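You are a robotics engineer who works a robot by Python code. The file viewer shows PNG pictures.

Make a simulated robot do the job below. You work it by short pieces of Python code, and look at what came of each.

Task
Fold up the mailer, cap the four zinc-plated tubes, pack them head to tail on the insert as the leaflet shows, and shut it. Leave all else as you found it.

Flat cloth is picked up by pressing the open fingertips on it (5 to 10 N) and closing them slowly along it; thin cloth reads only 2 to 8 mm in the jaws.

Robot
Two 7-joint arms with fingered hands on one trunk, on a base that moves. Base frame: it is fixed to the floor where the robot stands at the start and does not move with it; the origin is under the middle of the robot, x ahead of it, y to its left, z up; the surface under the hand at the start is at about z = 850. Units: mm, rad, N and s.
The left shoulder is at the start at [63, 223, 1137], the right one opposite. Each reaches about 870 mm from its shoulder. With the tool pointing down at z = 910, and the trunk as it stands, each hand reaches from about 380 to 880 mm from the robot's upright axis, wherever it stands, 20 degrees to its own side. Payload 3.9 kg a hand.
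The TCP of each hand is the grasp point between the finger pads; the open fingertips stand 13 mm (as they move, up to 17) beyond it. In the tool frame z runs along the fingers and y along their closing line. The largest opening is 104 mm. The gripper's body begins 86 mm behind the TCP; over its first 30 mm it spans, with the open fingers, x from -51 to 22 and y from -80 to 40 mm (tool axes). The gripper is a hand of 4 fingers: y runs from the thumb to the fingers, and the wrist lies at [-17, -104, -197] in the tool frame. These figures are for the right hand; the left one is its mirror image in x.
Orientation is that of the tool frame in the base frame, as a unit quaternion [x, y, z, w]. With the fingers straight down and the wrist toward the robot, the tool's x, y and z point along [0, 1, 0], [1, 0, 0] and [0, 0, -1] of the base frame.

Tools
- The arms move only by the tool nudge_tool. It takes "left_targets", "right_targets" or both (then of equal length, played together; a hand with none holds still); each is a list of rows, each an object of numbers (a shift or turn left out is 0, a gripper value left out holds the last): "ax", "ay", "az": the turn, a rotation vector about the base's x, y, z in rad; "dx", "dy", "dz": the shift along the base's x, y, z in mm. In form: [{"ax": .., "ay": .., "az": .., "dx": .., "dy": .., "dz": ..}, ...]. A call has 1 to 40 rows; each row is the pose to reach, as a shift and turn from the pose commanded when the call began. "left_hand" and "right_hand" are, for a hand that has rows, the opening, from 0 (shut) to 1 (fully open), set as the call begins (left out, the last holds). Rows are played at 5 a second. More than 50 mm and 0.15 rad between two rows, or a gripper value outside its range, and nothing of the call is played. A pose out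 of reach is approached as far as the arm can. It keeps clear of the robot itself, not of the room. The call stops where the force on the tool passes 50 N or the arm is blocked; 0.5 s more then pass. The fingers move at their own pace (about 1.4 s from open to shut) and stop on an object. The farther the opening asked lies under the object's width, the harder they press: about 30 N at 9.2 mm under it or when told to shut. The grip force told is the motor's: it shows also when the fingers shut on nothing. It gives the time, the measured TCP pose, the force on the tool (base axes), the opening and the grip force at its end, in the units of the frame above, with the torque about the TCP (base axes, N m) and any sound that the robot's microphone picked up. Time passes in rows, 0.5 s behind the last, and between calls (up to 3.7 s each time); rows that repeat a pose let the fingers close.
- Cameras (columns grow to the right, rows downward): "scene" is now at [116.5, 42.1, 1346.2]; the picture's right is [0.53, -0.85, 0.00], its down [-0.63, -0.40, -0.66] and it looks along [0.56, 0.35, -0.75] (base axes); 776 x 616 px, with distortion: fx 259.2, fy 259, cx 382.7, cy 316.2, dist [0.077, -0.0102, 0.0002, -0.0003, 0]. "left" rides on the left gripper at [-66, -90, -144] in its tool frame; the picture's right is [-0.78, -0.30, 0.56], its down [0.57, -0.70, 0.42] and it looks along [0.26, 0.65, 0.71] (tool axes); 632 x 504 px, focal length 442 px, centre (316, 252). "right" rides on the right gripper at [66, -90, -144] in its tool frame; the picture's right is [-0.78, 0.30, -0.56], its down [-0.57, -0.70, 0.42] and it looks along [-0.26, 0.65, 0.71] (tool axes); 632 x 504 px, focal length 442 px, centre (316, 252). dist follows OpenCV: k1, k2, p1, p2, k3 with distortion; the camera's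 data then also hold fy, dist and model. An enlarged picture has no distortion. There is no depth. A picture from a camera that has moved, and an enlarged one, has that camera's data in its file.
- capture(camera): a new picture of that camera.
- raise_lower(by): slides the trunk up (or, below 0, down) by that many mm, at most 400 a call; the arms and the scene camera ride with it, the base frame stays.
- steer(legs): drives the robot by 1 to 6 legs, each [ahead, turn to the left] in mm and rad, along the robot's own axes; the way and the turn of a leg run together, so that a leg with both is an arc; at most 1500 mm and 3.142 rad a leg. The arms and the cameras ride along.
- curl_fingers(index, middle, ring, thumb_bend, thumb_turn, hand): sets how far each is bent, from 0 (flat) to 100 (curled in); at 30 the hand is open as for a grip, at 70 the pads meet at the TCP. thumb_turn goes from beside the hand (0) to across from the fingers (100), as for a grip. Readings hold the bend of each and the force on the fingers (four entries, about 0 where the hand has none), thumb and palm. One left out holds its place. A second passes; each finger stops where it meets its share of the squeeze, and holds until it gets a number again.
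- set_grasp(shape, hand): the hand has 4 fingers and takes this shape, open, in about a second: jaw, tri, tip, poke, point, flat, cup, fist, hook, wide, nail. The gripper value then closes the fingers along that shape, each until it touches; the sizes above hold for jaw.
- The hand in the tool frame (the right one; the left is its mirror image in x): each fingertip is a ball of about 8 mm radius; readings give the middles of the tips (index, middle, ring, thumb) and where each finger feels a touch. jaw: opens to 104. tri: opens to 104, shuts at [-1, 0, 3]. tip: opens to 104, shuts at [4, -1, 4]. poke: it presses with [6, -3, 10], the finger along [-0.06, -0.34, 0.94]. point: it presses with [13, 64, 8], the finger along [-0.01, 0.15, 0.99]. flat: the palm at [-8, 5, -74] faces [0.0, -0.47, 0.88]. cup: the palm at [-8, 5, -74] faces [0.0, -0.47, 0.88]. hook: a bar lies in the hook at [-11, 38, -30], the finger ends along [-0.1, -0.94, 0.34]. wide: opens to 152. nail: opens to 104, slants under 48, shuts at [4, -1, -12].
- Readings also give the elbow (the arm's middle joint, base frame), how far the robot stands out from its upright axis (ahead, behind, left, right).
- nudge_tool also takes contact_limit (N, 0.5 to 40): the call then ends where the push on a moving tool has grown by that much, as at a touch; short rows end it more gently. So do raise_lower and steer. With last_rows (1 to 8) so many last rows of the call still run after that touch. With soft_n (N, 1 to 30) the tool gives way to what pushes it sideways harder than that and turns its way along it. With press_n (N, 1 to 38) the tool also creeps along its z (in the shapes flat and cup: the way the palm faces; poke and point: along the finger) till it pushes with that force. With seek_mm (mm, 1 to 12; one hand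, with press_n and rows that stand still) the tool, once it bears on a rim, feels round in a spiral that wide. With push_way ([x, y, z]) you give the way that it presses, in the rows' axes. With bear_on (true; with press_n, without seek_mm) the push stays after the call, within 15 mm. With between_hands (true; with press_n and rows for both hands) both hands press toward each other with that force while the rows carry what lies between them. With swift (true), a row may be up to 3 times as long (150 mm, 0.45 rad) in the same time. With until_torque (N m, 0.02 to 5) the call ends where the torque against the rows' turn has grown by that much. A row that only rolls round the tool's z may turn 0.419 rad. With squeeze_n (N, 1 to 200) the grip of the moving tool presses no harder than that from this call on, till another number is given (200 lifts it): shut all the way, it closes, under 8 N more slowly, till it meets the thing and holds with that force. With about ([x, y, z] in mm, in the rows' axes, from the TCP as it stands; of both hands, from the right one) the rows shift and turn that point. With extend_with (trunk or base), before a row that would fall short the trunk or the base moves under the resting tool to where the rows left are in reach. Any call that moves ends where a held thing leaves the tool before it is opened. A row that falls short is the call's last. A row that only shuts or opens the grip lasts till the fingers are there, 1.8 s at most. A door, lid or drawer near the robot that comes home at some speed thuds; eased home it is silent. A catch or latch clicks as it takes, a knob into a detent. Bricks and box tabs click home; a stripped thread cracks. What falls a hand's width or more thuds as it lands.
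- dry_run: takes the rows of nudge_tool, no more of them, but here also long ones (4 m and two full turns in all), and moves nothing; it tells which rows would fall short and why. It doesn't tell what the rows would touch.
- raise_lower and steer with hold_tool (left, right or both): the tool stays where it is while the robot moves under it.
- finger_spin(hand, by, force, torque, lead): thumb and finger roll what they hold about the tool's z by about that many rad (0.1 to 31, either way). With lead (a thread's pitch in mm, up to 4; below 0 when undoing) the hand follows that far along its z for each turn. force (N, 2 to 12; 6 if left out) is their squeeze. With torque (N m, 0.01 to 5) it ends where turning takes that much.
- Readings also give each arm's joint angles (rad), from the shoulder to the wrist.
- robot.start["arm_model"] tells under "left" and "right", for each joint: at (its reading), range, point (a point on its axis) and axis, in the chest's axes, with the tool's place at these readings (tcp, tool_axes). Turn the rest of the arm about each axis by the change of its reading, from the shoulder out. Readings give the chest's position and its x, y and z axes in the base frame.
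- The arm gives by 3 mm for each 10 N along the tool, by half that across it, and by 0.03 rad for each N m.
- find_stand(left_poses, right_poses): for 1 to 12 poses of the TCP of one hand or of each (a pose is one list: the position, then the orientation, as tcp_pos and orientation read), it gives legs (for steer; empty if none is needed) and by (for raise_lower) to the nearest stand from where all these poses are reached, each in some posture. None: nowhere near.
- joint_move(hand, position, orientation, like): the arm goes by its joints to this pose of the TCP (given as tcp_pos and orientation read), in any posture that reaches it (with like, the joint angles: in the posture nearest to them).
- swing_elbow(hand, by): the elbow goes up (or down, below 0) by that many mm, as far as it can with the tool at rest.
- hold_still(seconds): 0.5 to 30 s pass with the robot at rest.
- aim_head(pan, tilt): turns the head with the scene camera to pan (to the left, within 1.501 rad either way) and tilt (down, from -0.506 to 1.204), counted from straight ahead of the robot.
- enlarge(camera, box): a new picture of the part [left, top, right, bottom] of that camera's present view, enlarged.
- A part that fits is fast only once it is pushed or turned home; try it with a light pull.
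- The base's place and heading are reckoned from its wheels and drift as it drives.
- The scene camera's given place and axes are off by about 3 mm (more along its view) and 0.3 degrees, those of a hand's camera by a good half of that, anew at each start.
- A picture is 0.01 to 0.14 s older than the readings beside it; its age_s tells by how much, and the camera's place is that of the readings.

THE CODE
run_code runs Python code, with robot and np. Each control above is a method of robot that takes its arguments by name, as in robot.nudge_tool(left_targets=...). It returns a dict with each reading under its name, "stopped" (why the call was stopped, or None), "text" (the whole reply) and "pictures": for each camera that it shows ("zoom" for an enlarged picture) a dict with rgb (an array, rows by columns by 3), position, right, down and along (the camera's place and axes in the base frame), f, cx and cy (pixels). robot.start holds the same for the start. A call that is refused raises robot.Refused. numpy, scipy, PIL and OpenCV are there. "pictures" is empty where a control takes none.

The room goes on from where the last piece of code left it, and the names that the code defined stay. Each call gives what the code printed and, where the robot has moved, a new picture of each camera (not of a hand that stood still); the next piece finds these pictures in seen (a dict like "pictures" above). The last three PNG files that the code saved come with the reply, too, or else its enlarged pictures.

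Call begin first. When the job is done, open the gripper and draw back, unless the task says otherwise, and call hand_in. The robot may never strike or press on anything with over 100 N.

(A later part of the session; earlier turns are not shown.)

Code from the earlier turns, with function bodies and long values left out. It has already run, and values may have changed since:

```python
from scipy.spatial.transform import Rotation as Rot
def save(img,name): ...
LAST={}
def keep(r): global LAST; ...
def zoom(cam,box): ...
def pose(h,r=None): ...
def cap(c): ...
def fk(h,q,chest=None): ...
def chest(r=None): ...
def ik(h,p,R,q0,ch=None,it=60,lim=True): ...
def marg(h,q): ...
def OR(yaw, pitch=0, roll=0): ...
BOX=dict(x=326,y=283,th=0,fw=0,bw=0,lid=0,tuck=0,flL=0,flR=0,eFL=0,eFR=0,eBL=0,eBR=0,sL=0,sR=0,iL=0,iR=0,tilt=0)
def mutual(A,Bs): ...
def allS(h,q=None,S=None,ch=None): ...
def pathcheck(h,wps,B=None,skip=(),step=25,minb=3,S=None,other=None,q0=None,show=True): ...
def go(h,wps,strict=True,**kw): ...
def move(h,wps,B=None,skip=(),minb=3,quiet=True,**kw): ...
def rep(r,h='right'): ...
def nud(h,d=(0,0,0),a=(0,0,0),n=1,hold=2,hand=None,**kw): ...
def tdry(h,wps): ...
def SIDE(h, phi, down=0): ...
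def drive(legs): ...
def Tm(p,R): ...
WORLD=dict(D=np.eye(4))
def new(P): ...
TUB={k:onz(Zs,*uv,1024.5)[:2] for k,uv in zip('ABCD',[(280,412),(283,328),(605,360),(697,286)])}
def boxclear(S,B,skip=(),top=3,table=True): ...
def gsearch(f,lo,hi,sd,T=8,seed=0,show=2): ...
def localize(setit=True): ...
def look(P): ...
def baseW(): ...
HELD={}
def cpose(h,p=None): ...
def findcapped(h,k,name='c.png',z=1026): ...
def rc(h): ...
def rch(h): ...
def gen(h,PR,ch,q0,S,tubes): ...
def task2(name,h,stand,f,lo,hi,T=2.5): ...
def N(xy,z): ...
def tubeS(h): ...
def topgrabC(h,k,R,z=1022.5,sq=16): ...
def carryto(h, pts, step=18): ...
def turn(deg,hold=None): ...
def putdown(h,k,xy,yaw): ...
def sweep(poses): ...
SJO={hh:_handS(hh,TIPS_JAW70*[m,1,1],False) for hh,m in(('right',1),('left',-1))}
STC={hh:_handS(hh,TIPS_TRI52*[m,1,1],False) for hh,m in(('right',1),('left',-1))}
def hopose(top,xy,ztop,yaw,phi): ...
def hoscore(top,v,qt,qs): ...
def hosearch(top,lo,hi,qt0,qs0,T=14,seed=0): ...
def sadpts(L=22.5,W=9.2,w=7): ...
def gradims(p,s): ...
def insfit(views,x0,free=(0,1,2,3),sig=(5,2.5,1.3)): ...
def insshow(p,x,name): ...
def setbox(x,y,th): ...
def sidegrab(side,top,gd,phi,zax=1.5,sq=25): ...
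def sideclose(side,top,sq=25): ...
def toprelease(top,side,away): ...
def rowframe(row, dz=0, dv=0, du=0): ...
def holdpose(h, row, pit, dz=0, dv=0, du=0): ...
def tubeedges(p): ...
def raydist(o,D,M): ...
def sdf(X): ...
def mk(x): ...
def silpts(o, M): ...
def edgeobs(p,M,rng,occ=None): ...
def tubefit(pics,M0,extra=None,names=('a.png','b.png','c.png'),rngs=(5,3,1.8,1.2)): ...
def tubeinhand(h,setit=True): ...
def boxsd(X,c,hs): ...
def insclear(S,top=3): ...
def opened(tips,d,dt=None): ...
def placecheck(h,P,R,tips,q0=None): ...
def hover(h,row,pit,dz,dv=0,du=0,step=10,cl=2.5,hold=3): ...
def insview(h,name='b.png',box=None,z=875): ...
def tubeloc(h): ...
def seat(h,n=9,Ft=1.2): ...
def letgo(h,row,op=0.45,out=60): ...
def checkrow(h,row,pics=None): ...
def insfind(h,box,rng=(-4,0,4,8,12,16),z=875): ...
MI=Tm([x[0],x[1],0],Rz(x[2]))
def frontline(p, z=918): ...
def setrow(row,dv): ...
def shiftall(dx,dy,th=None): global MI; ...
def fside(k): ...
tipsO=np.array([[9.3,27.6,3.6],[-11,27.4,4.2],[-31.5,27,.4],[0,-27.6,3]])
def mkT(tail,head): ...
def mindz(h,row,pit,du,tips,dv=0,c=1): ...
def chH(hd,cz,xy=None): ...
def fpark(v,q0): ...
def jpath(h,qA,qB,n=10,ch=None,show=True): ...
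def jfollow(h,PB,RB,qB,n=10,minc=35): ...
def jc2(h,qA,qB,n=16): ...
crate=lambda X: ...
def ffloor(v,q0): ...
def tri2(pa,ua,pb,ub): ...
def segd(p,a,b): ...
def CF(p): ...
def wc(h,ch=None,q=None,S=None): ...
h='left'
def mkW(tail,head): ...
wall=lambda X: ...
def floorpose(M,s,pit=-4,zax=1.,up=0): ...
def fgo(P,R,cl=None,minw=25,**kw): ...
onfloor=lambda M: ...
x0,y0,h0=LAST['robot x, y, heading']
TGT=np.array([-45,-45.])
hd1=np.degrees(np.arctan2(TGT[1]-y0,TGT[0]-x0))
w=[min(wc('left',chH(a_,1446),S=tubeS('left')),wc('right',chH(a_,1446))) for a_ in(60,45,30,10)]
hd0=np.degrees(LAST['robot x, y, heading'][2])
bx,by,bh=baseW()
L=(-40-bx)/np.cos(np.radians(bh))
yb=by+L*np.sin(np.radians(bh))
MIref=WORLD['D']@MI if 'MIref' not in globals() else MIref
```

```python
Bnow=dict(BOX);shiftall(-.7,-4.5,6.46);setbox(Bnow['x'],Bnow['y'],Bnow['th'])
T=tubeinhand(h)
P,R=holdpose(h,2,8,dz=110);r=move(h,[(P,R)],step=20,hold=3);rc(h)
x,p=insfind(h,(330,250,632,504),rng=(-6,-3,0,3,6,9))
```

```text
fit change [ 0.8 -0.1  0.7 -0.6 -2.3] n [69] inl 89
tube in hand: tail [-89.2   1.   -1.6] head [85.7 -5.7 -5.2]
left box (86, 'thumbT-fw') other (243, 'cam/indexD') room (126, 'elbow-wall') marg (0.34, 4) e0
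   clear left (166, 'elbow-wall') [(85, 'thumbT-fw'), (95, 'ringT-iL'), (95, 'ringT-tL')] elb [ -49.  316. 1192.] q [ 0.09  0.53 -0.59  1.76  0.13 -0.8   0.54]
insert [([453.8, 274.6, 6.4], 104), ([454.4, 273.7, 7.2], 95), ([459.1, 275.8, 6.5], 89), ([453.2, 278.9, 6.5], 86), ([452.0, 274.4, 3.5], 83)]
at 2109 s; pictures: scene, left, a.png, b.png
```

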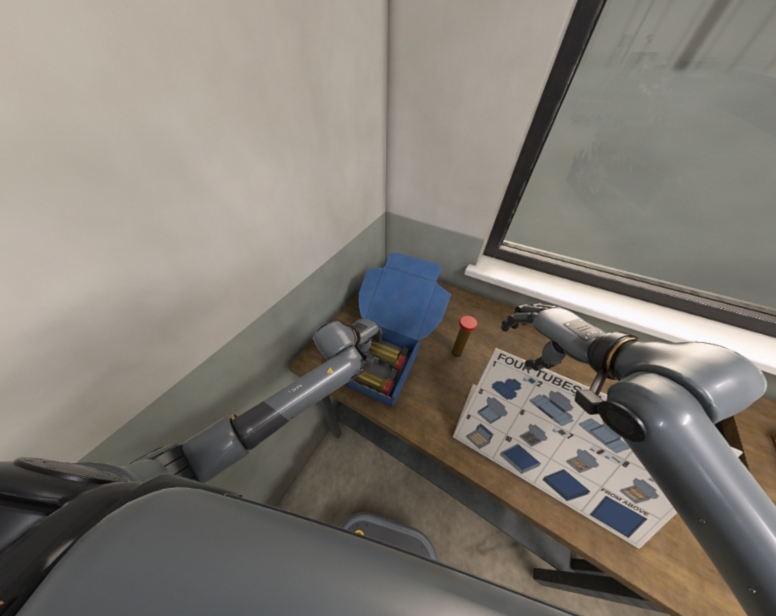

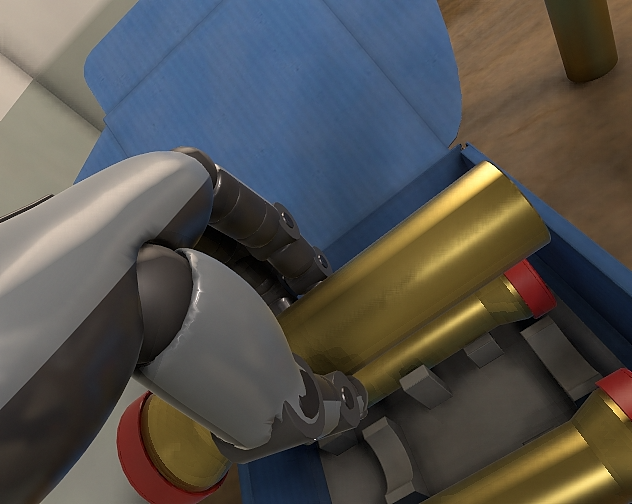

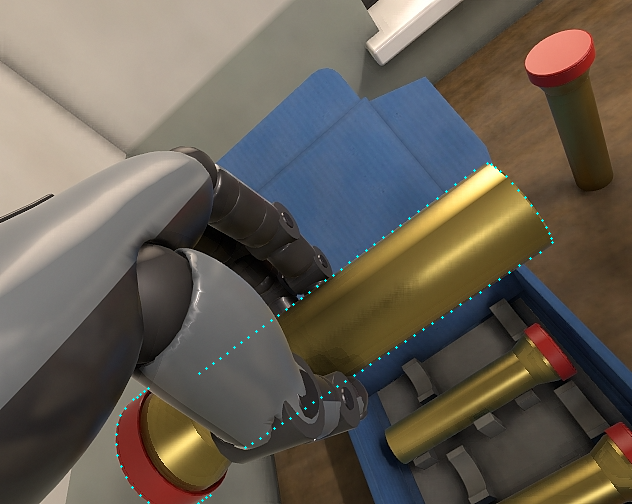

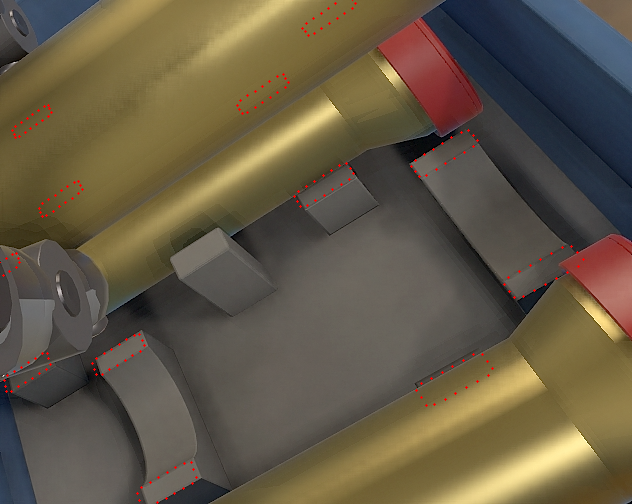

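```python
shiftall(-.3,0,6.45)
tips=np.array(LAST['left_fingertips']);print(tips)
tipsOL=tipsO*[-1,1,1]
for pit in(0,4,8,12):
    for dv in (2,):print(pit,dv,mindz(h,2,pit,0,tips,dv=dv),mindz(h,2,pit,0,tipsOL,dv=dv))
r=hover(h,2,6,45,dv=2,step=12);T=tubeinhand(h);tubeloc(h);x=insview(h)
```

```text
[[ -6.8  18.6   3.6]
 [ 11.7  19.6   4.5]
 [ 31.   20.1  -1.7]
 [  0.2 -24.4   3.2]]
0 2 (21, (1.7, 'indexT-post'), (38, 'middleT-base')) (26, (1.4, 'middleT-row3'), (42, 'thumbD-fw'))
4 2 (19, (1.1, 'indexT-post'), (36, 'thumbT-base')) (24, (1.2, 'middleT-row3'), (40, 'thumb2-fw'))
8 2 (18, (1.6, 'indexT-post'), (34, 'thumbT-base')) (22, (1.0, 'middleT-row3'), (36, 'thumb2-fw'))
12 2 (18, (1.4, 'thumbD-row1'), (32, 'thumbP-fw')) (21, (1.5, 'thumb3-row1'), (33, 'thumbP-fw'))
None [431.4, 275.6, 927.8] F [0.3, -0.7, -3.3] op 22.2 22.2 [11.2, 5.3, 2.5, 0.1, 19.8, 0.0] []
   clear left (133, 'palm-table') [(46, 'thumbD-fw'), (61, 'thumbT-base'), (62, 'ringT-iL')] elb [ -35.  302. 1183.] q [ 0.12  0.46 -0.63  1.55  0.11 -0.69  0.52]
fit change [ 0.3  0.3 -0.7  2.7 -0.6] n [70] inl 69
tube in hand: tail [-89.7   3.9  -2.5] head [84.9 -7.5 -5. ]
   tube on insert: tail [-22.6 -84.3 931.5] head [-27.3  90.6 930. ]
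insert [455.4 276.2   6.4] [([450.3, 272.4], 104), ([450.3, 272.4], 104), ([455.8, 272.6], 109), ([456.1, 270.3], 112)]
at 2114 s; pictures: scene, left, a.png, b.png
```

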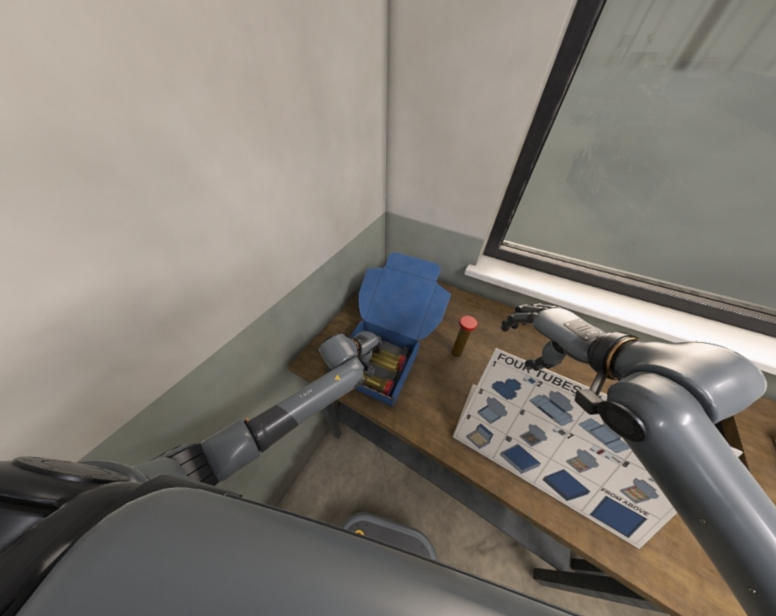

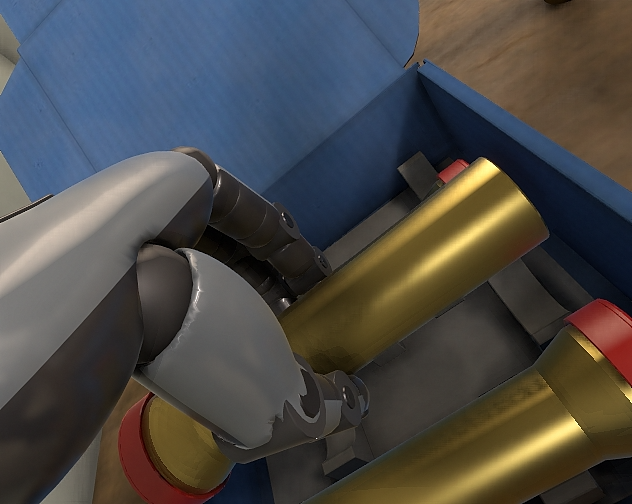

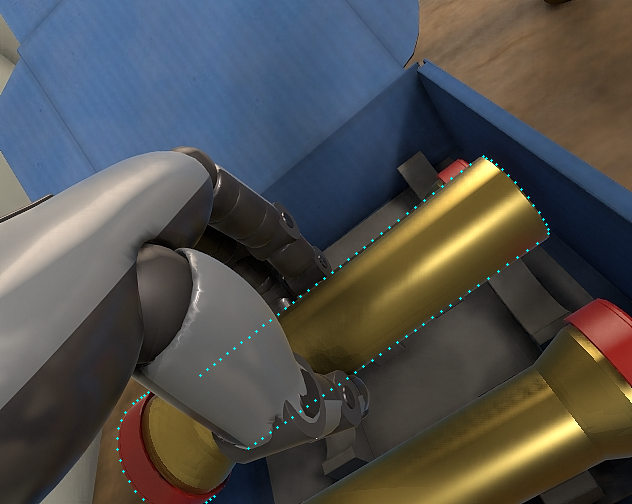

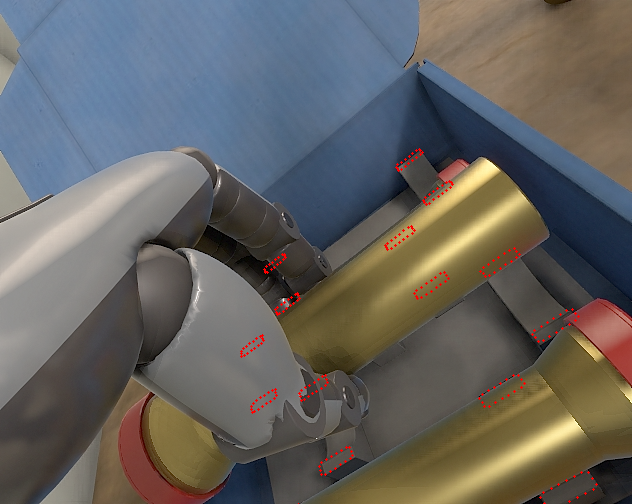

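```python
shiftall(.6,0.3)
r=hover(h,2,11,30,dv=2,step=5,cl=2);T=tubeinhand(h);tubeloc(h)
M1=checkrow(h,1)
r=hover(h,2,11,21,dv=2,step=2.5,cl=1.5,hold=4);tubeloc(h);print(r.get('left_mean force'),r['left_touch'])
```

```text
None [432.0, 275.2, 911.3] F [-0.3, -0.4, -3.1] op 22.3 22.0 [10.7, 5.5, 2.6, 0.0, 19.9, 0.0] []
   clear left (116, 'palm-table') [(38, 'thumb2-fw'), (45, 'thumbT-base'), (62, 'ringD-tL')] elb [ -42.  290. 1177.] q [ 0.07  0.43 -0.61  1.49  0.01 -0.52  0.52]
fit change [ 0.7 -0.3  0.5 -1.6 -2.4] n [70] inl 74
tube in hand: tail [-89.3   2.   -5.3] head [85.5 -6.5 -3.8]
   tube on insert: tail [-27.8 -85.6 917.8] head [-23.7  89.4 914.1]
fit change [-0.6  0.4 -1.1 -0.4 -0. ] n [40] inl 19
row 1 tail [-76.1  86.6 885. ] head [-76.9 -88.4 884.9]
None [433.3, 275.9, 904.4] F [-0.2, 0.6, -3.9] op 22.8 22.1 [9.7, 6.6, 2.2, 0.0, 19.3, 0.0] []
   clear left (107, 'palm-table') [(34, 'thumbP-fw'), (36, 'thumbT-base'), (61, 'ringD-iL')] elb [ -44.  278. 1172.] q [ 0.06  0.39 -0.59  1.44 -0.05 -0.51  0.53]
   tube on insert: tail [-24.9 -84.5 907.4] head [-23.9  90.5 906.9]
[0.12, 0.02, -3.33] [[-9.2, 14.1, 1.9], [11.2, 14.8, 2.9], [31.4, 13.9, 0.3], [-0.2, -18.5, 1.3]]
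at 2118 s; pictures: scene, left, a.png
```

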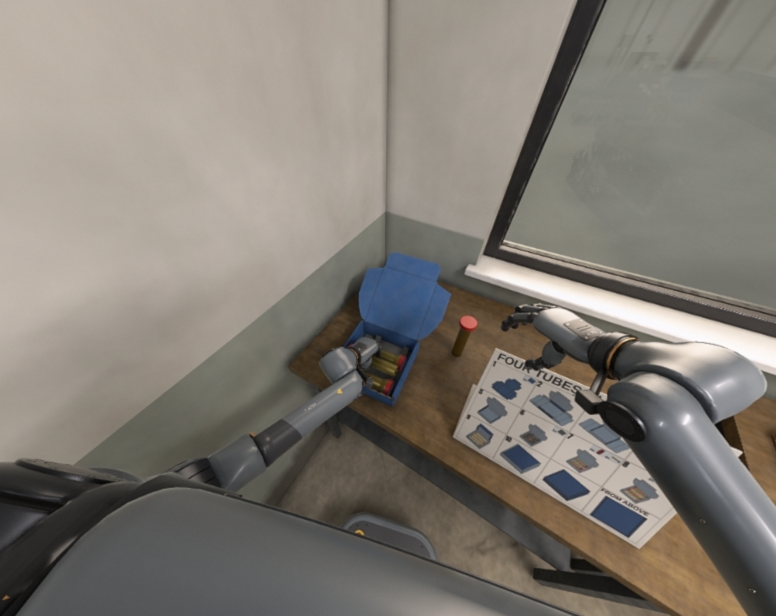

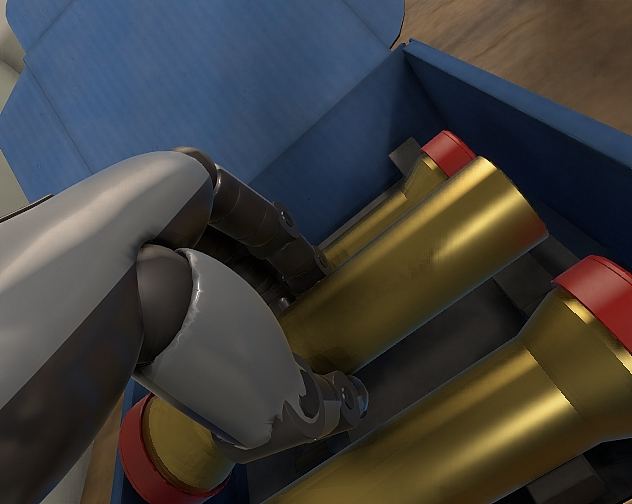

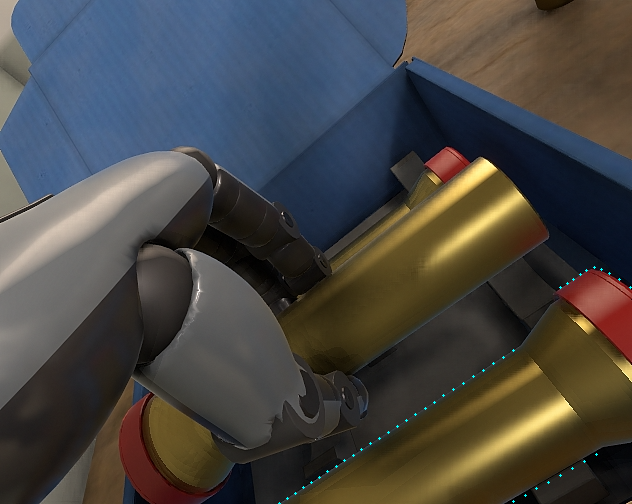

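```python
p0,R0=cpose(h);L=np.linalg.inv(MI)@np.r_[p0,1];print(L.round(1))
for d in([0,0,0],[-2,0,0],[-2,0,1]):print(d,placecheck(h,p0+d,R0,tipsOL)[1])
r=nud(h,(-2,0,0),hold=3);print(r['left_mean force'])
r=nud(h,hand=0.37,hold=7);print(r['left_fingertips'],r['left_mean force'],r.get('left_touch'),[(k,r[k]) for k in r if 'heard' in k])
```

```text
[-21.2   4.8 903.1   1. ]
[0, 0, 0] [(0.4, 'middleT-row3'), (2.3, 'thumb3-row1')]
[-2, 0, 0] [(0.8, 'thumb3-row1'), (1.8, 'middleT-row3')]
[-2, 0, 1] [(1.5, 'thumb3-row1'), (2.5, 'middleT-row3')]
None [430.6, 276.2, 903.3] F [0.4, -0.1, -2.3] op 22.7 21.9 [9.9, 6.1, 2.5, 0.1, 19.3, 0.1] []
[-0.01, -0.16, -3.24]
None [430.9, 275.7, 903.8] F [-0.4, 0.2, 0.5] op 37.0 0.1 [0.0, 0.1, 0.0, 0.0, 0.1, 0.1] []
[[-8.0, 26.8, 4.0], [11.1, 26.6, 3.7], [31.4, 27.4, 1.1], [0.1, -28.8, 2.8]] [0.01, 0.03, -0.67] None []
at 2122 s; pictures: scene, left
```

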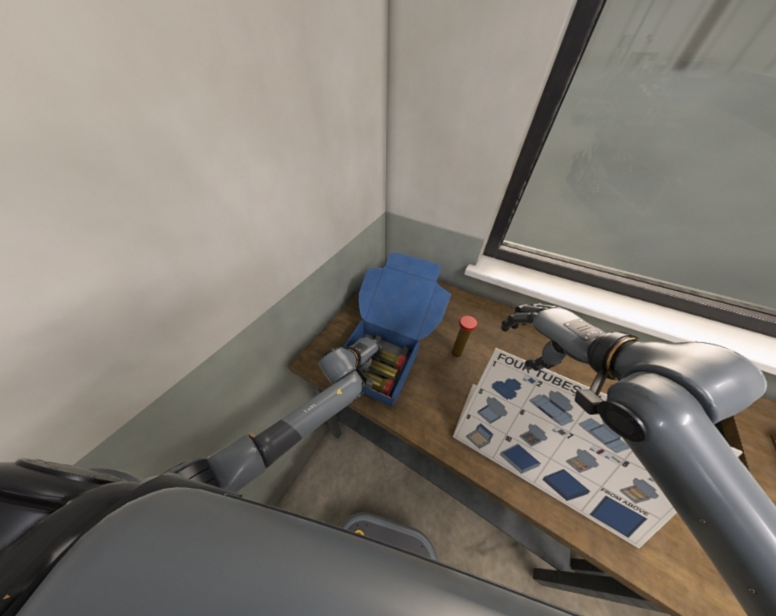

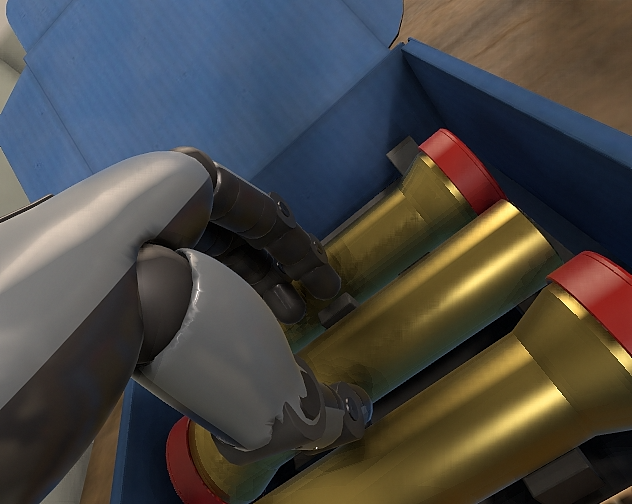

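```python
HELD.pop(h);setrow(2,2.5);p0,R0=pose(h)
r=go(h,[(p0+[-2,0,20],None)],step=5,quiet=True,contact_limit=3);assert not r['stopped']
r=go(h,[(p0+[-30,25,150],OR(6,0))],step=15,hold=3,quiet=True);rc(h)
pl=cap(h)
for row in(1,3,2):M=checkrow(h,row,[pl])
p=zoom('scene',(315,300,445,420));save(p['rgb'],'b.png')
```

```text
clear left (133, 'elbow-wall') [(127, 'thumbT-fw'), (129, 'ringT-iL'), (129, 'ringT-tL')] elb [ -49.  347. 1213.] q [ 0.12  0.65 -0.51  1.97  0.32 -1.12  0.51]
fit change [-0.5 -1.5 -1.5  0.5 -0. ] n [79] inl 75
row 1 tail [-75.1  87.  885. ] head [-74.3 -88.  885. ]
fit change [-0.5  1.5 -0.3  0.1  0. ] n [57] inl 42
row 3 tail [ 23.8  84.5 885. ] head [ 23.9 -90.5 885. ]
fit change [ 2.6 -0.7  0.6  0.1 -0.4] n [95] inl 86
row 2 tail [-26.  -84.4 888.5] head [-26.2  90.6 887.8]
at 2125 s; pictures: scene, left, a.png, b.png
```

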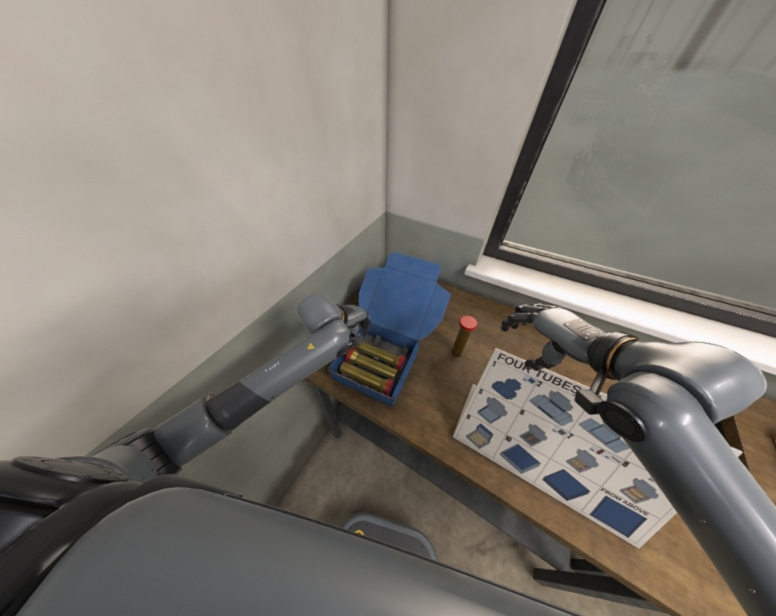

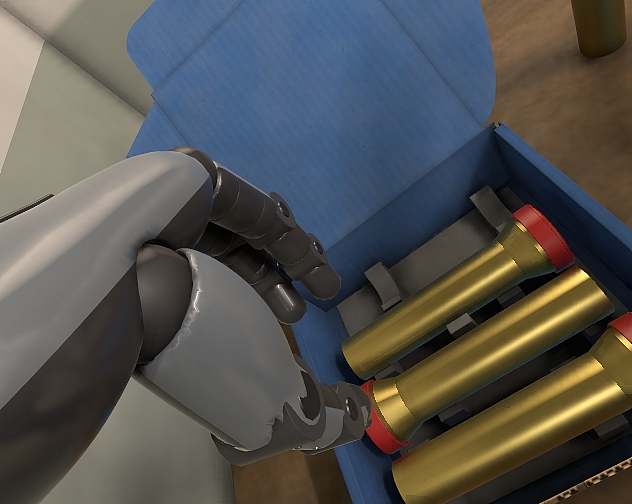

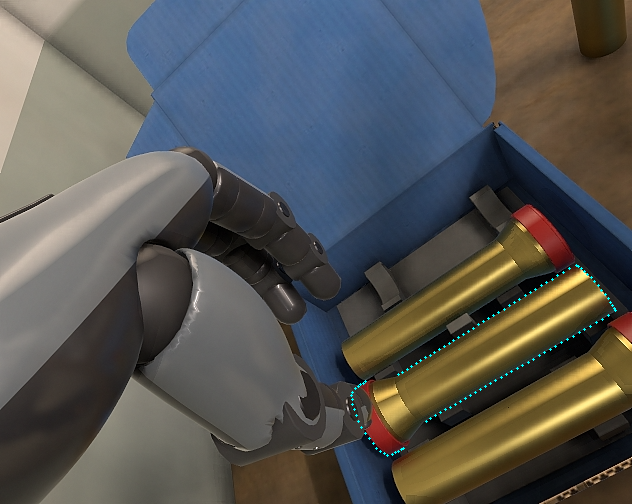

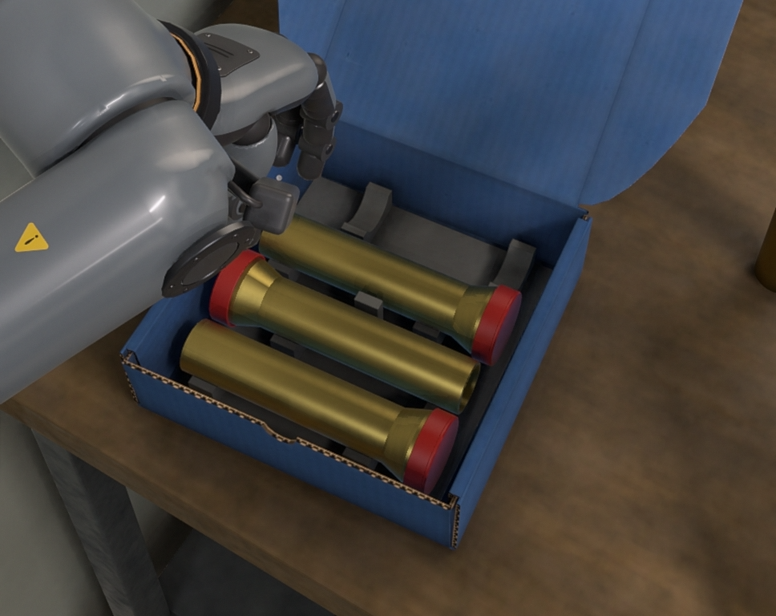

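```python
cD=findcapped('right','D',z=1024.5);print(cD,TUB)
def UPX(phi,tilt):
    return SIDE('right',phi)*Rot.from_rotvec([0,np.radians(-tilt),0])
R=UPX(20,10);print(R.apply([0,0,1]).round(2),R.apply([1,0,0]).round(2))
def fD(v,q0):
    phi,tilt,cz=v;ch=(np.r_[chest()[0][:2],cz],chest()[1]);R=UPX(phi,tilt);P=np.r_[cD,849.5+94]
    q,e,_=ik('left',P,R,q0,ch,it=35)
    if e>2:return -100-e,q,None
    S=allS('left',q,SJO['left'],ch);bc=boxclear(S,BOX,[('','tubeD')],2);m=marg('left',q)
    return min(bc[0][0],m[0]*150),q,(bc,m,fk('left',q,ch)[2][3].round())
rs=np.random.RandomState(2)
for phi in(10,20,30):
  for cz in(1420,1330,1240):
    out=[fD([phi,10,cz],np.array([.5,.2,-.5,1.,0,0,0])+rs.randn(7)*[.3,.2,.4,.1,1.5,.7,1.5]) for i in range(7)];out.sort(key=lambda t:-t[0])
    for o in out[:2]:print(phi,cz,round(o[0]),o[1].round(2),o[2])
```

```text
capped D [649.1  57. ] r 26.10 inl 86 moved [-4.5 -2.6]
[649.11235979  56.96581088] {'D': array([655.76403955,  61.12215761])}
[ 0.93  0.34 -0.17] [0.16 0.06 0.98]
10 1420 -113 [ 0.91 -0.18 -1.82  0.25  1.42  0.63 -1.36] None
10 1420 -115 [ 0.91 -0.19 -1.86  0.24  1.46  0.63 -1.35] None
10 1330 19 [ 0.56  0.02 -0.81  0.95  0.21  0.12 -1.24] ([(19, 'cam-sR'), (22, 'cam-tR')], (0.43, 2), array([ 118.,  204., 1094.]))
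10 1330 18 [ 0.5  -0.19 -0.33  0.72 -0.95  0.35 -0.57] ([(18, 'fore-sR'), (18, 'fore-tR')], (0.21, 2), array([ 115.,  152., 1092.]))
10 1240 19 [ 0.45 -0.04 -0.54  1.36  0.6  -0.33 -1.86] ([(19, 'cam-sR'), (22, 'cam-tR')], (0.36, 2), array([ 98., 187., 990.]))
10 1240 12 [ 0.57  0.15 -0.82  1.25  0.03 -0.1  -0.97] ([(12, 'fore-sR'), (14, 'fore-fw')], (0.55, 2), array([ 114.,  239., 1007.]))
20 1420 -107 [ 0.88 -0.22 -1.51  0.29  1.53  0.55 -1.72] None
20 1420 -107 [ 0.88 -0.22 -1.51  0.29  1.53  0.55 -1.72] None
20 1330 30 [ 0.92  0.24 -1.29  1.12  2.27  0.45 -2.64] ([(30, 'cam-TABLE'), (39, 'thumbT-flR')], (0.37, 7), array([ 180.,  262., 1165.]))
20 1330 18 [ 0.62  0.08 -0.65  1.02  2.75  0.03  2.52] ([(30, 'cam-TABLE'), (39, 'thumbT-flR')], (0.12, 5), array([ 131.,  224., 1106.]))
20 1240 20 [ 0.37 -0.27 -0.43  1.27  0.08 -0.26 -1.6 ] ([(30, 'cam-TABLE'), (33, 'fore-LEAF')], (0.13, 2), array([ 88., 124., 991.]))
20 1240 16 [ 1.09  0.42 -1.31  1.38  2.7   0.52 -2.89] ([(30, 'cam-TABLE'), (39, 'thumbT-flR')], (0.11, 7), array([ 195.,  306., 1131.]))
30 1420 -119 [ 0.69 -0.18 -0.39  0.33 -2.86 -0.44  1.6 ] None
30 1420 -119 [ 0.89 -0.34 -1.18  0.17  1.5   0.57 -1.95] None
30 1330 23 [ 0.57 -0.1  -0.52  0.73 -2.33 -0.23  1.13] ([(23, 'fore-sR'), (23, 'fore-tR')], (0.3, 2), array([ 129.,  176., 1100.]))
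30 1330 20 [ 0.71  0.02 -0.97  0.68 -1.68 -0.4   0.96] ([(20, 'fore-sR'), (20, 'fore-tR')], (0.42, 2), array([ 151.,  203., 1119.]))
30 1240 26 [ 0.5  -0.1  -0.63  1.04 -1.19 -0.27 -0.02] ([(26, 'fore-sR'), (28, 'fore-tR')], (0.3, 2), array([110., 170., 997.]))
30 1240 20 [ 0.41 -0.27 -0.41  1.03 -1.25 -0.15 -0.25] ([(26, 'fore-LEAF'), (30, 'cam-TABLE')], (0.13, 2), array([ 97., 125., 996.]))
at 2125 s; pictures: c.png
```

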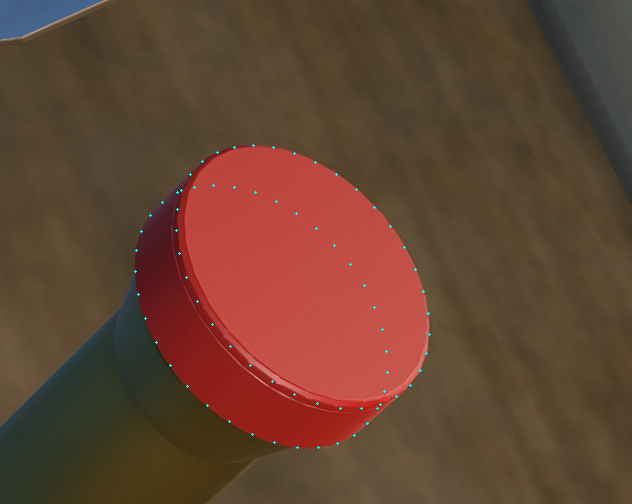

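```python
SD=92;qL0=np.array(LAST['left_joint angles']);qR0=np.array([0.5,0.5,-0.5,1.9,0.7,-1.2,0.3])
def ho2(v):
    x,y,zt,yaw,phi=v;Rs=UPX(phi,6);return (np.r_[x,y,zt-2],OR(yaw)),(np.r_[x,y,zt-175+SD],Rs)
def fH(v,q0=None):
    ch=chest();A,B=ho2(v);qt,e1,_=ik('right',*A,qR0,ch,it=25);qs,e2,_=ik('left',*B,np.array([.1,.2,-.5,1.6,-1.2,-.9,.3]),ch,it=30)
    if e1+e2>2:return -100-e1-e2,qs,None
    St=allS('right',qt,STC['right'],ch);Ss=allS('left',qs,SJO['left'],ch);mu=mutual(St,Ss);bc=min(boxclear(St,BOX,(),1)[0],boxclear(Ss,BOX,(),1)[0]);m1=marg('right',qt);m2=marg('left',qs)
    return min(mu[0]*2.5,bc[0],m1[0]*150,m2[0]*150,abs(qs[5])*120,90),qs,(mu,bc,m1,m2,qt.round(2),fk('left',qs,ch)[2][3].round())
o=gsearch(fH,[400,100,1150,20,35],[560,330,1330,100,100],np.array([30,30,30,12,12]),T=16,show=4)
```

```text
90 [ 442.  249. 1250.   77.   58.] [-0.03  0.34 -0.69  1.84 -1.19 -0.76 -0.05] ((38, 'thumbT/ring1'), (185, 'cam-fw'), (0.62, 6), (0.67, 4), array([ 0.97,  0.25, -0.75,  1.66,  0.83, -1.39,  0.18]), array([ -69.,  256., 1165.]))
   90 [ 406.  273. 1232.   87.   65.] [-0.11  0.35 -0.68  1.85 -1.29 -0.85  0.03] ((38, 'thumbT/ring1'), (178, 'cam-fw'), (0.6, 2), (0.67, 4), array([ 0.98,  0.2 , -0.81,  1.63,  0.9 , -1.34,  0.07]), array([ -94.,  250., 1166.]))
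   90 [ 449.  245. 1173.   74.   65.] [ 0.02  0.25 -0.73  1.53 -1.42 -0.86  0.24] ((37, 'thumbT/palm'), (106, 'cam-sR'), (0.64, 2), (0.65, 2), array([ 0.84,  0.24, -0.83,  1.61,  0.71, -1.26,  0.19]), array([ -45.,  236., 1160.]))
   90 [ 436.  196. 1207.   71.   63.] [-0.02  0.2  -0.8   1.65 -1.4  -0.91  0.1 ] ((37, 'thumbT/palm'), (149, 'cam-sR'), (0.61, 6), (0.6, 2), array([ 0.77,  0.35, -0.76,  1.85,  0.71, -1.39,  0.26]), array([ -54.,  217., 1157.]))
at 2125 s; pictures: none, as the robot has not moved
```

```python
h='right';keep(robot.set_grasp(shape='tri',hand='right'))
R=OR(50)
r=move(h,[(np.array([560,10,1230.]),OR(50,8)),(np.r_[cD+[-25,0],1140.],R)],step=25,hand=0.76,squeeze_n=200,minb=25);rc(h)
topgrabC(h,'D',R);rc(h)
```

```text
right box (66, 'thumbT-LEAF') other (243, 'cam/cam') room (135, 'palm-leaf') marg (0.08, 4) e0
   clear right (136, 'palm-leaf') [(86, 'thumbT-LEAF'), (103, 'middleT-tubeD'), (118, 'middleT-flR')] elb [ 331. -284. 1277.] q [ 0.7   0.56 -0.61  1.54  0.75 -1.16  0.18]
capped D [650.5  55.6] r 26.15 inl 79 moved [ 1.4 -1.4]
right box (48, 'indexT-flR') other (242, 'cam/cam') room (79, 'cam-leaf') marg (0.87, 2) e0
right box (35, 'indexT-flR') other (249, 'cam/cam') room (54, 'palm-tubeD') marg (0.83, 2) e0
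None [649.7, 56.8, 1023.6] F [-0.4, 0.7, 0.3] op 80.5 0.0 [0.1, 0.0, 0.0, 0.0, 0.0, 0.0] []
None [649.4, 56.4, 1023.6] F [1.1, 0.4, 0.0] op 41.0 16.1 [8.1, 9.4, 0.0, 0.0, 16.5, 0.0] []
[[7.5, 21.5, 4.3], [-9.9, 21.7, 3.7], None, [0.2, -28.1, 2.9]]
None [651.3, 56.9, 1039.5] F [-0.3, -0.1, -3.8] op 40.6 16.4 [7.8, 9.0, 0.1, 0.0, 16.4, 0.1] []
weight [-0.05, 0.17, -2.92]
   clear right (69, 'cam-leaf') [(58, 'indexD-flR'), (71, 'cam-LEAF'), (108, 'indexD-lid')] elb [ 322. -250. 1260.] q [ 0.7   0.45 -0.67  1.22  0.74 -0.92  0.05]
at 2139 s; pictures: scene, right, c.png
```

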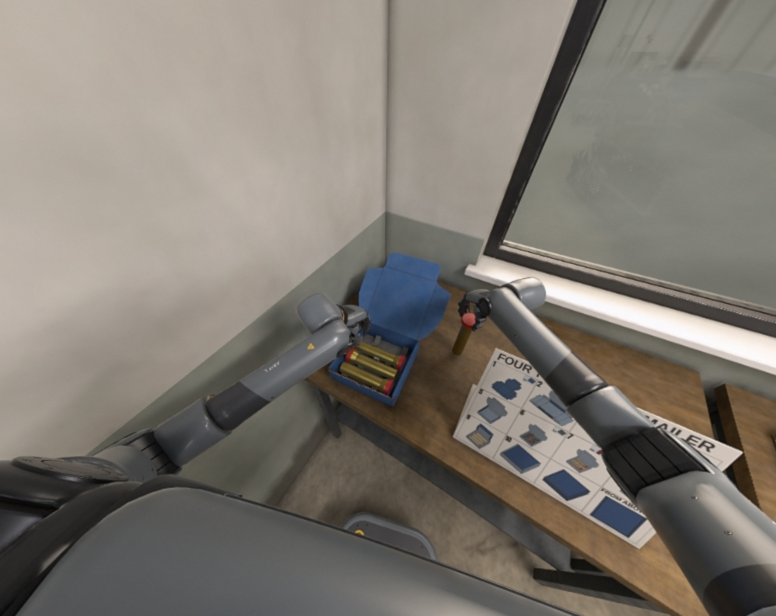

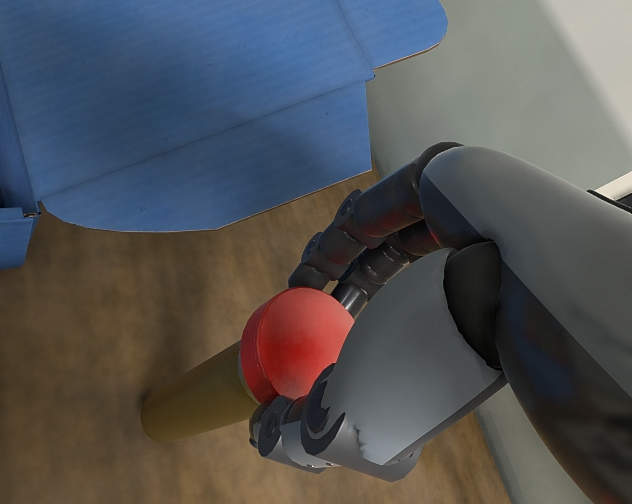

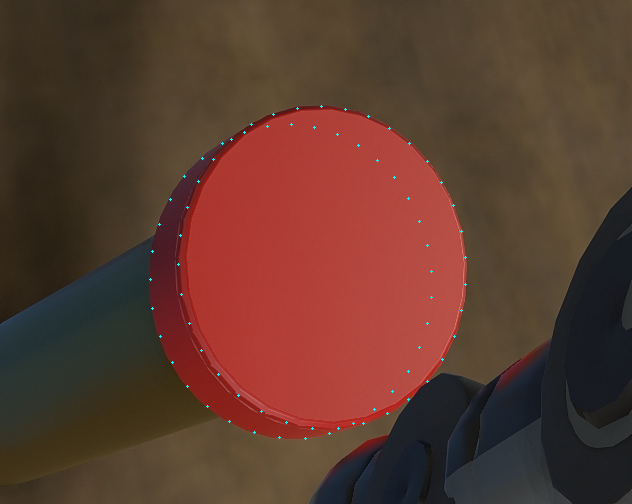

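```python
h='left';V=[450,240,1200,72,62];A,B=ho2(V);RsD=B[1];PwD=B[0]-RsD.apply([0,0,105])
p0,R0=pose(h);wps=[]
for f in(.33,.66,1):wps.append((p0+(PwD-p0)*f+[0,0,25*np.sin(np.pi*f)],Rot.from_rotvec((RsD*R0.inv()).as_rotvec()*f)*R0))
c=pathcheck(h,wps,S=SJO[h]);print(c['q'].round(2),PwD.round())
if c['ok'] and c['marg'][0]>.2:
    for w in wps:
        r=move(h,[w],step=25,astep=.13,hold=0,hand=0.72,squeeze_n=200,minb=30);assert rc(h)>30
print(LAST['right_touch'])
```

```text
left box (131, 'thumbT-fw') other (94, 'ringP/cam') room (134, 'elbow-wall') marg (0.44, 4) e0
[ 0.44  0.49 -1.4   1.76 -0.99 -1.5   0.28] [ 401.  148. 1128.]
left box (134, 'elbow-WALL') other (176, 'indexK/cam') room (134, 'elbow-wall') marg (0.44, 4) e0
   clear left (141, 'elbow-wall') [(141, 'elbow-WALL'), (166, 'thumbT-fw'), (180, 'indexT-iR')] elb [ -29.  341. 1207.] q [ 0.19  0.62 -0.81  2.08 -0.22 -1.3   0.5 ]
left box (143, 'elbow-WALL') other (130, 'middleP/cam') room (143, 'elbow-wall') marg (0.44, 4) e0
   clear left (151, 'elbow-wall') [(151, 'elbow-WALL'), (188, 'indexT-iR'), (188, 'indexT-tR')] elb [   8.  332. 1204.] q [ 0.32  0.57 -1.13  1.98 -0.65 -1.43  0.4 ]
left box (142, 'middleP-LEAF') other (92, 'ringP/cam') room (154, 'elbow-wall') marg (0.51, 6) e0
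   clear left (159, 'palm-leaf') [(141, 'middleP-LEAF'), (169, 'elbow-WALL'), (187, 'cam-sR')] elb [  41.  317. 1211.] q [ 0.44  0.49 -1.4   1.76 -0.98 -1.5   0.28]
[[6.8, 22.0, 4.2], [-9.8, 22.3, 5.1], None, [0.2, -27.8, 3.0]]
at 2144 s; pictures: scene, left
```

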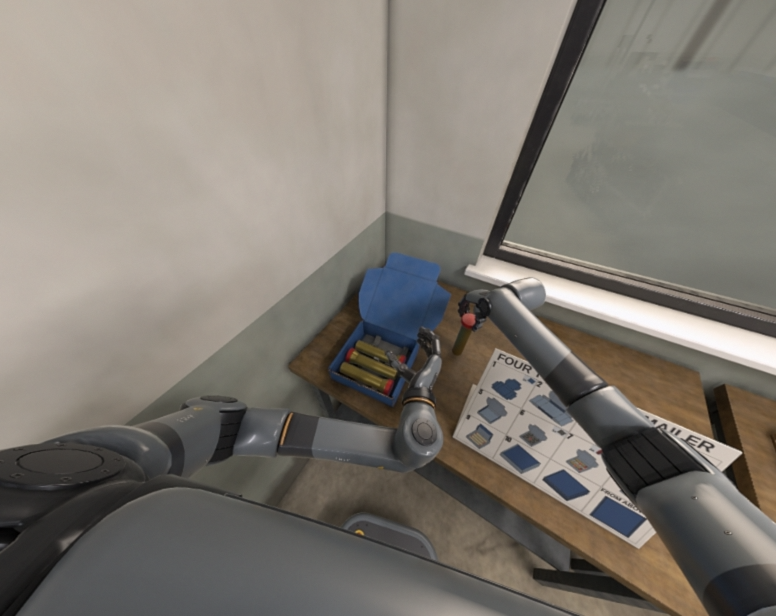

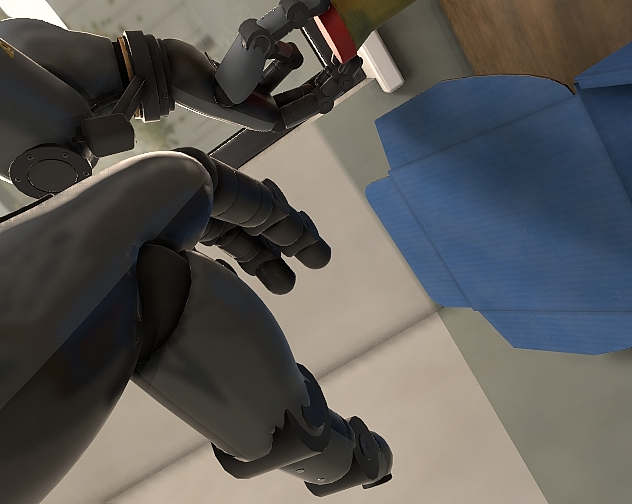

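```python
h='right'
wps=[(np.array([630,60,1130.]),OR(52)),(np.array([580,110,1198.]),OR(58)),(np.array([510,215,1198.]),OR(68)),(A[0],A[1])]
c=pathcheck(h,wps,S=tubeS(h),skip=[('held','TABLE')]);print(c['q'].round(2));t=tdry(h,wps);assert 'every row' in t,t
assert c['box'][0]>20 and c['other'][0]>25
for w in wps:
    r=go(h,[w],step=18,hold=0,quiet=True);assert not r['stopped'];assert rc(h)>20
r=keep(robot.hold_still(seconds=.8));print(r['right_touch'])
pl=cap('left');Mt=tubefit([pl],Tm(*cpose('right'))@HELD['right']['T'],rngs=(8,5,3,1.8,1.2));print(Mt[:3,3].round(1),(Mt@[0,0,175,1]).round(1),'| by right hand',(Tm(*cpose('right'))@HELD['right']['T'])[:3,3].round(1))
```

```text
right box (55, 'held-flR') other (64, 'thumbT/ringT') room (85, 'cam-leaf') marg (0.67, 2) e0
[ 0.88  0.27 -0.82  1.66  0.72 -1.31  0.25]
   clear right (132, 'palm-leaf') [(94, 'thumbD-LEAF'), (122, 'middleD-flR'), (155, 'middleD-lid')] elb [ 329. -276. 1272.] q [ 0.7   0.54 -0.61  1.5   0.76 -1.13  0.12]
   clear right (176, 'fore-leaf') [(135, 'thumbT-LEAF'), (185, 'middleT-flR'), (194, 'middleT-lid')] elb [ 342. -260. 1286.] q [ 0.78  0.5  -0.62  1.65  0.78 -1.29  0.18]
   clear right (185, 'elbow-leaf') [(185, 'elbow-LEAF'), (223, 'middleT-lid'), (230, 'middleT-flR')] elb [ 340. -190. 1291.] q [ 0.9   0.31 -0.74  1.55  0.77 -1.28  0.18]
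   clear right (185, 'elbow-leaf') [(185, 'elbow-LEAF'), (262, 'middleT-lid'), (268, 'thumbT-iR')] elb [ 333. -184. 1279.] q [ 0.87  0.28 -0.82  1.67  0.73 -1.3   0.26]
[[7.0, 20.9, 4.5], [-9.6, 21.0, 3.2], None, [-1.0, -28.9, 3.2]]
fit change [24.9  7.5 -5.7 -2.5  7.7] n [76] inl 72
[ 463.9  251.3 1016.9] [4.7480e+02 2.5940e+02 1.1914e+03 1.0000e+00] | by right hand [ 449.5  239.9 1022.2]
at 2152 s; pictures: scene, right, a.png
```

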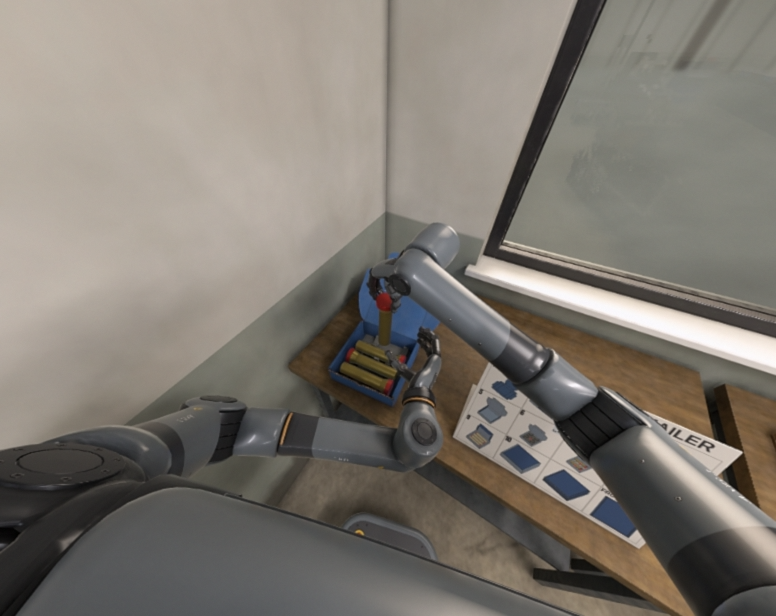

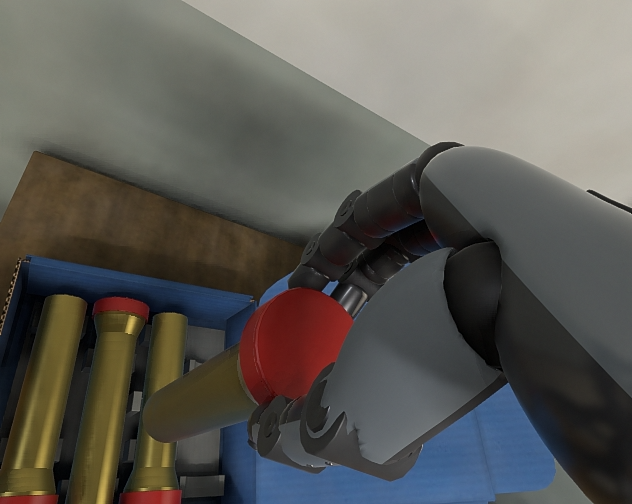

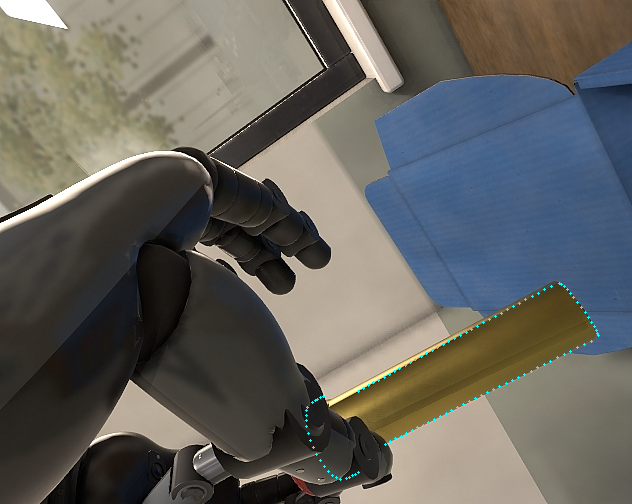

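```python
h='left';Tt=Tm(*cpose('right'))@HELD['right']['T'];PgD=(Tt@[0,0,SD,1])[:3]-RsD.apply([0,-1,0.5])
c=pathcheck(h,[(PgD-RsD.apply([0,0,35]),RsD),(PgD,RsD)],S=SJO[h]);assert c['ok']
r=go(h,[(PgD-RsD.apply([0,0,35]),RsD)],step=12,hold=3,quiet=True,contact_limit=2);rep(r,h)
pl=cap('left');pr=cap('right');Mt=tubefit([pl,pr],Tm(*cpose('right'))@HELD['right']['T'],rngs=(4,3,1.8,1.2));print(Mt[:3,3].round(1),(Mt@[0,0,175,1]).round(1),'| by right hand',Tt[:3,3].round(1),(Tt@[0,0,175,1]).round(1))
```

```text
left box (125, 'elbow-WALL') other (37, 'palm/thumbT') room (125, 'elbow-wall') marg (0.55, 6) e0
None [433.4, 209.1, 1116.6] F [0.2, 0.3, -0.2] op 77.4 0.1 [0.0, 0.0, 0.1, 0.0, 0.0, 0.0] []
fit change [-3.1 -0.3  0.1 -1.4  0.3] n [51, 25] inl 45
[ 447.4  237.1 1023.4] [4.4740e+02 2.3870e+02 1.1984e+03 1.0000e+00] | by right hand [ 449.5  239.9 1022.2] [4.4970e+02 2.3890e+02 1.1972e+03 1.0000e+00]
at 2156 s; pictures: scene, left, a.png, b.png
```

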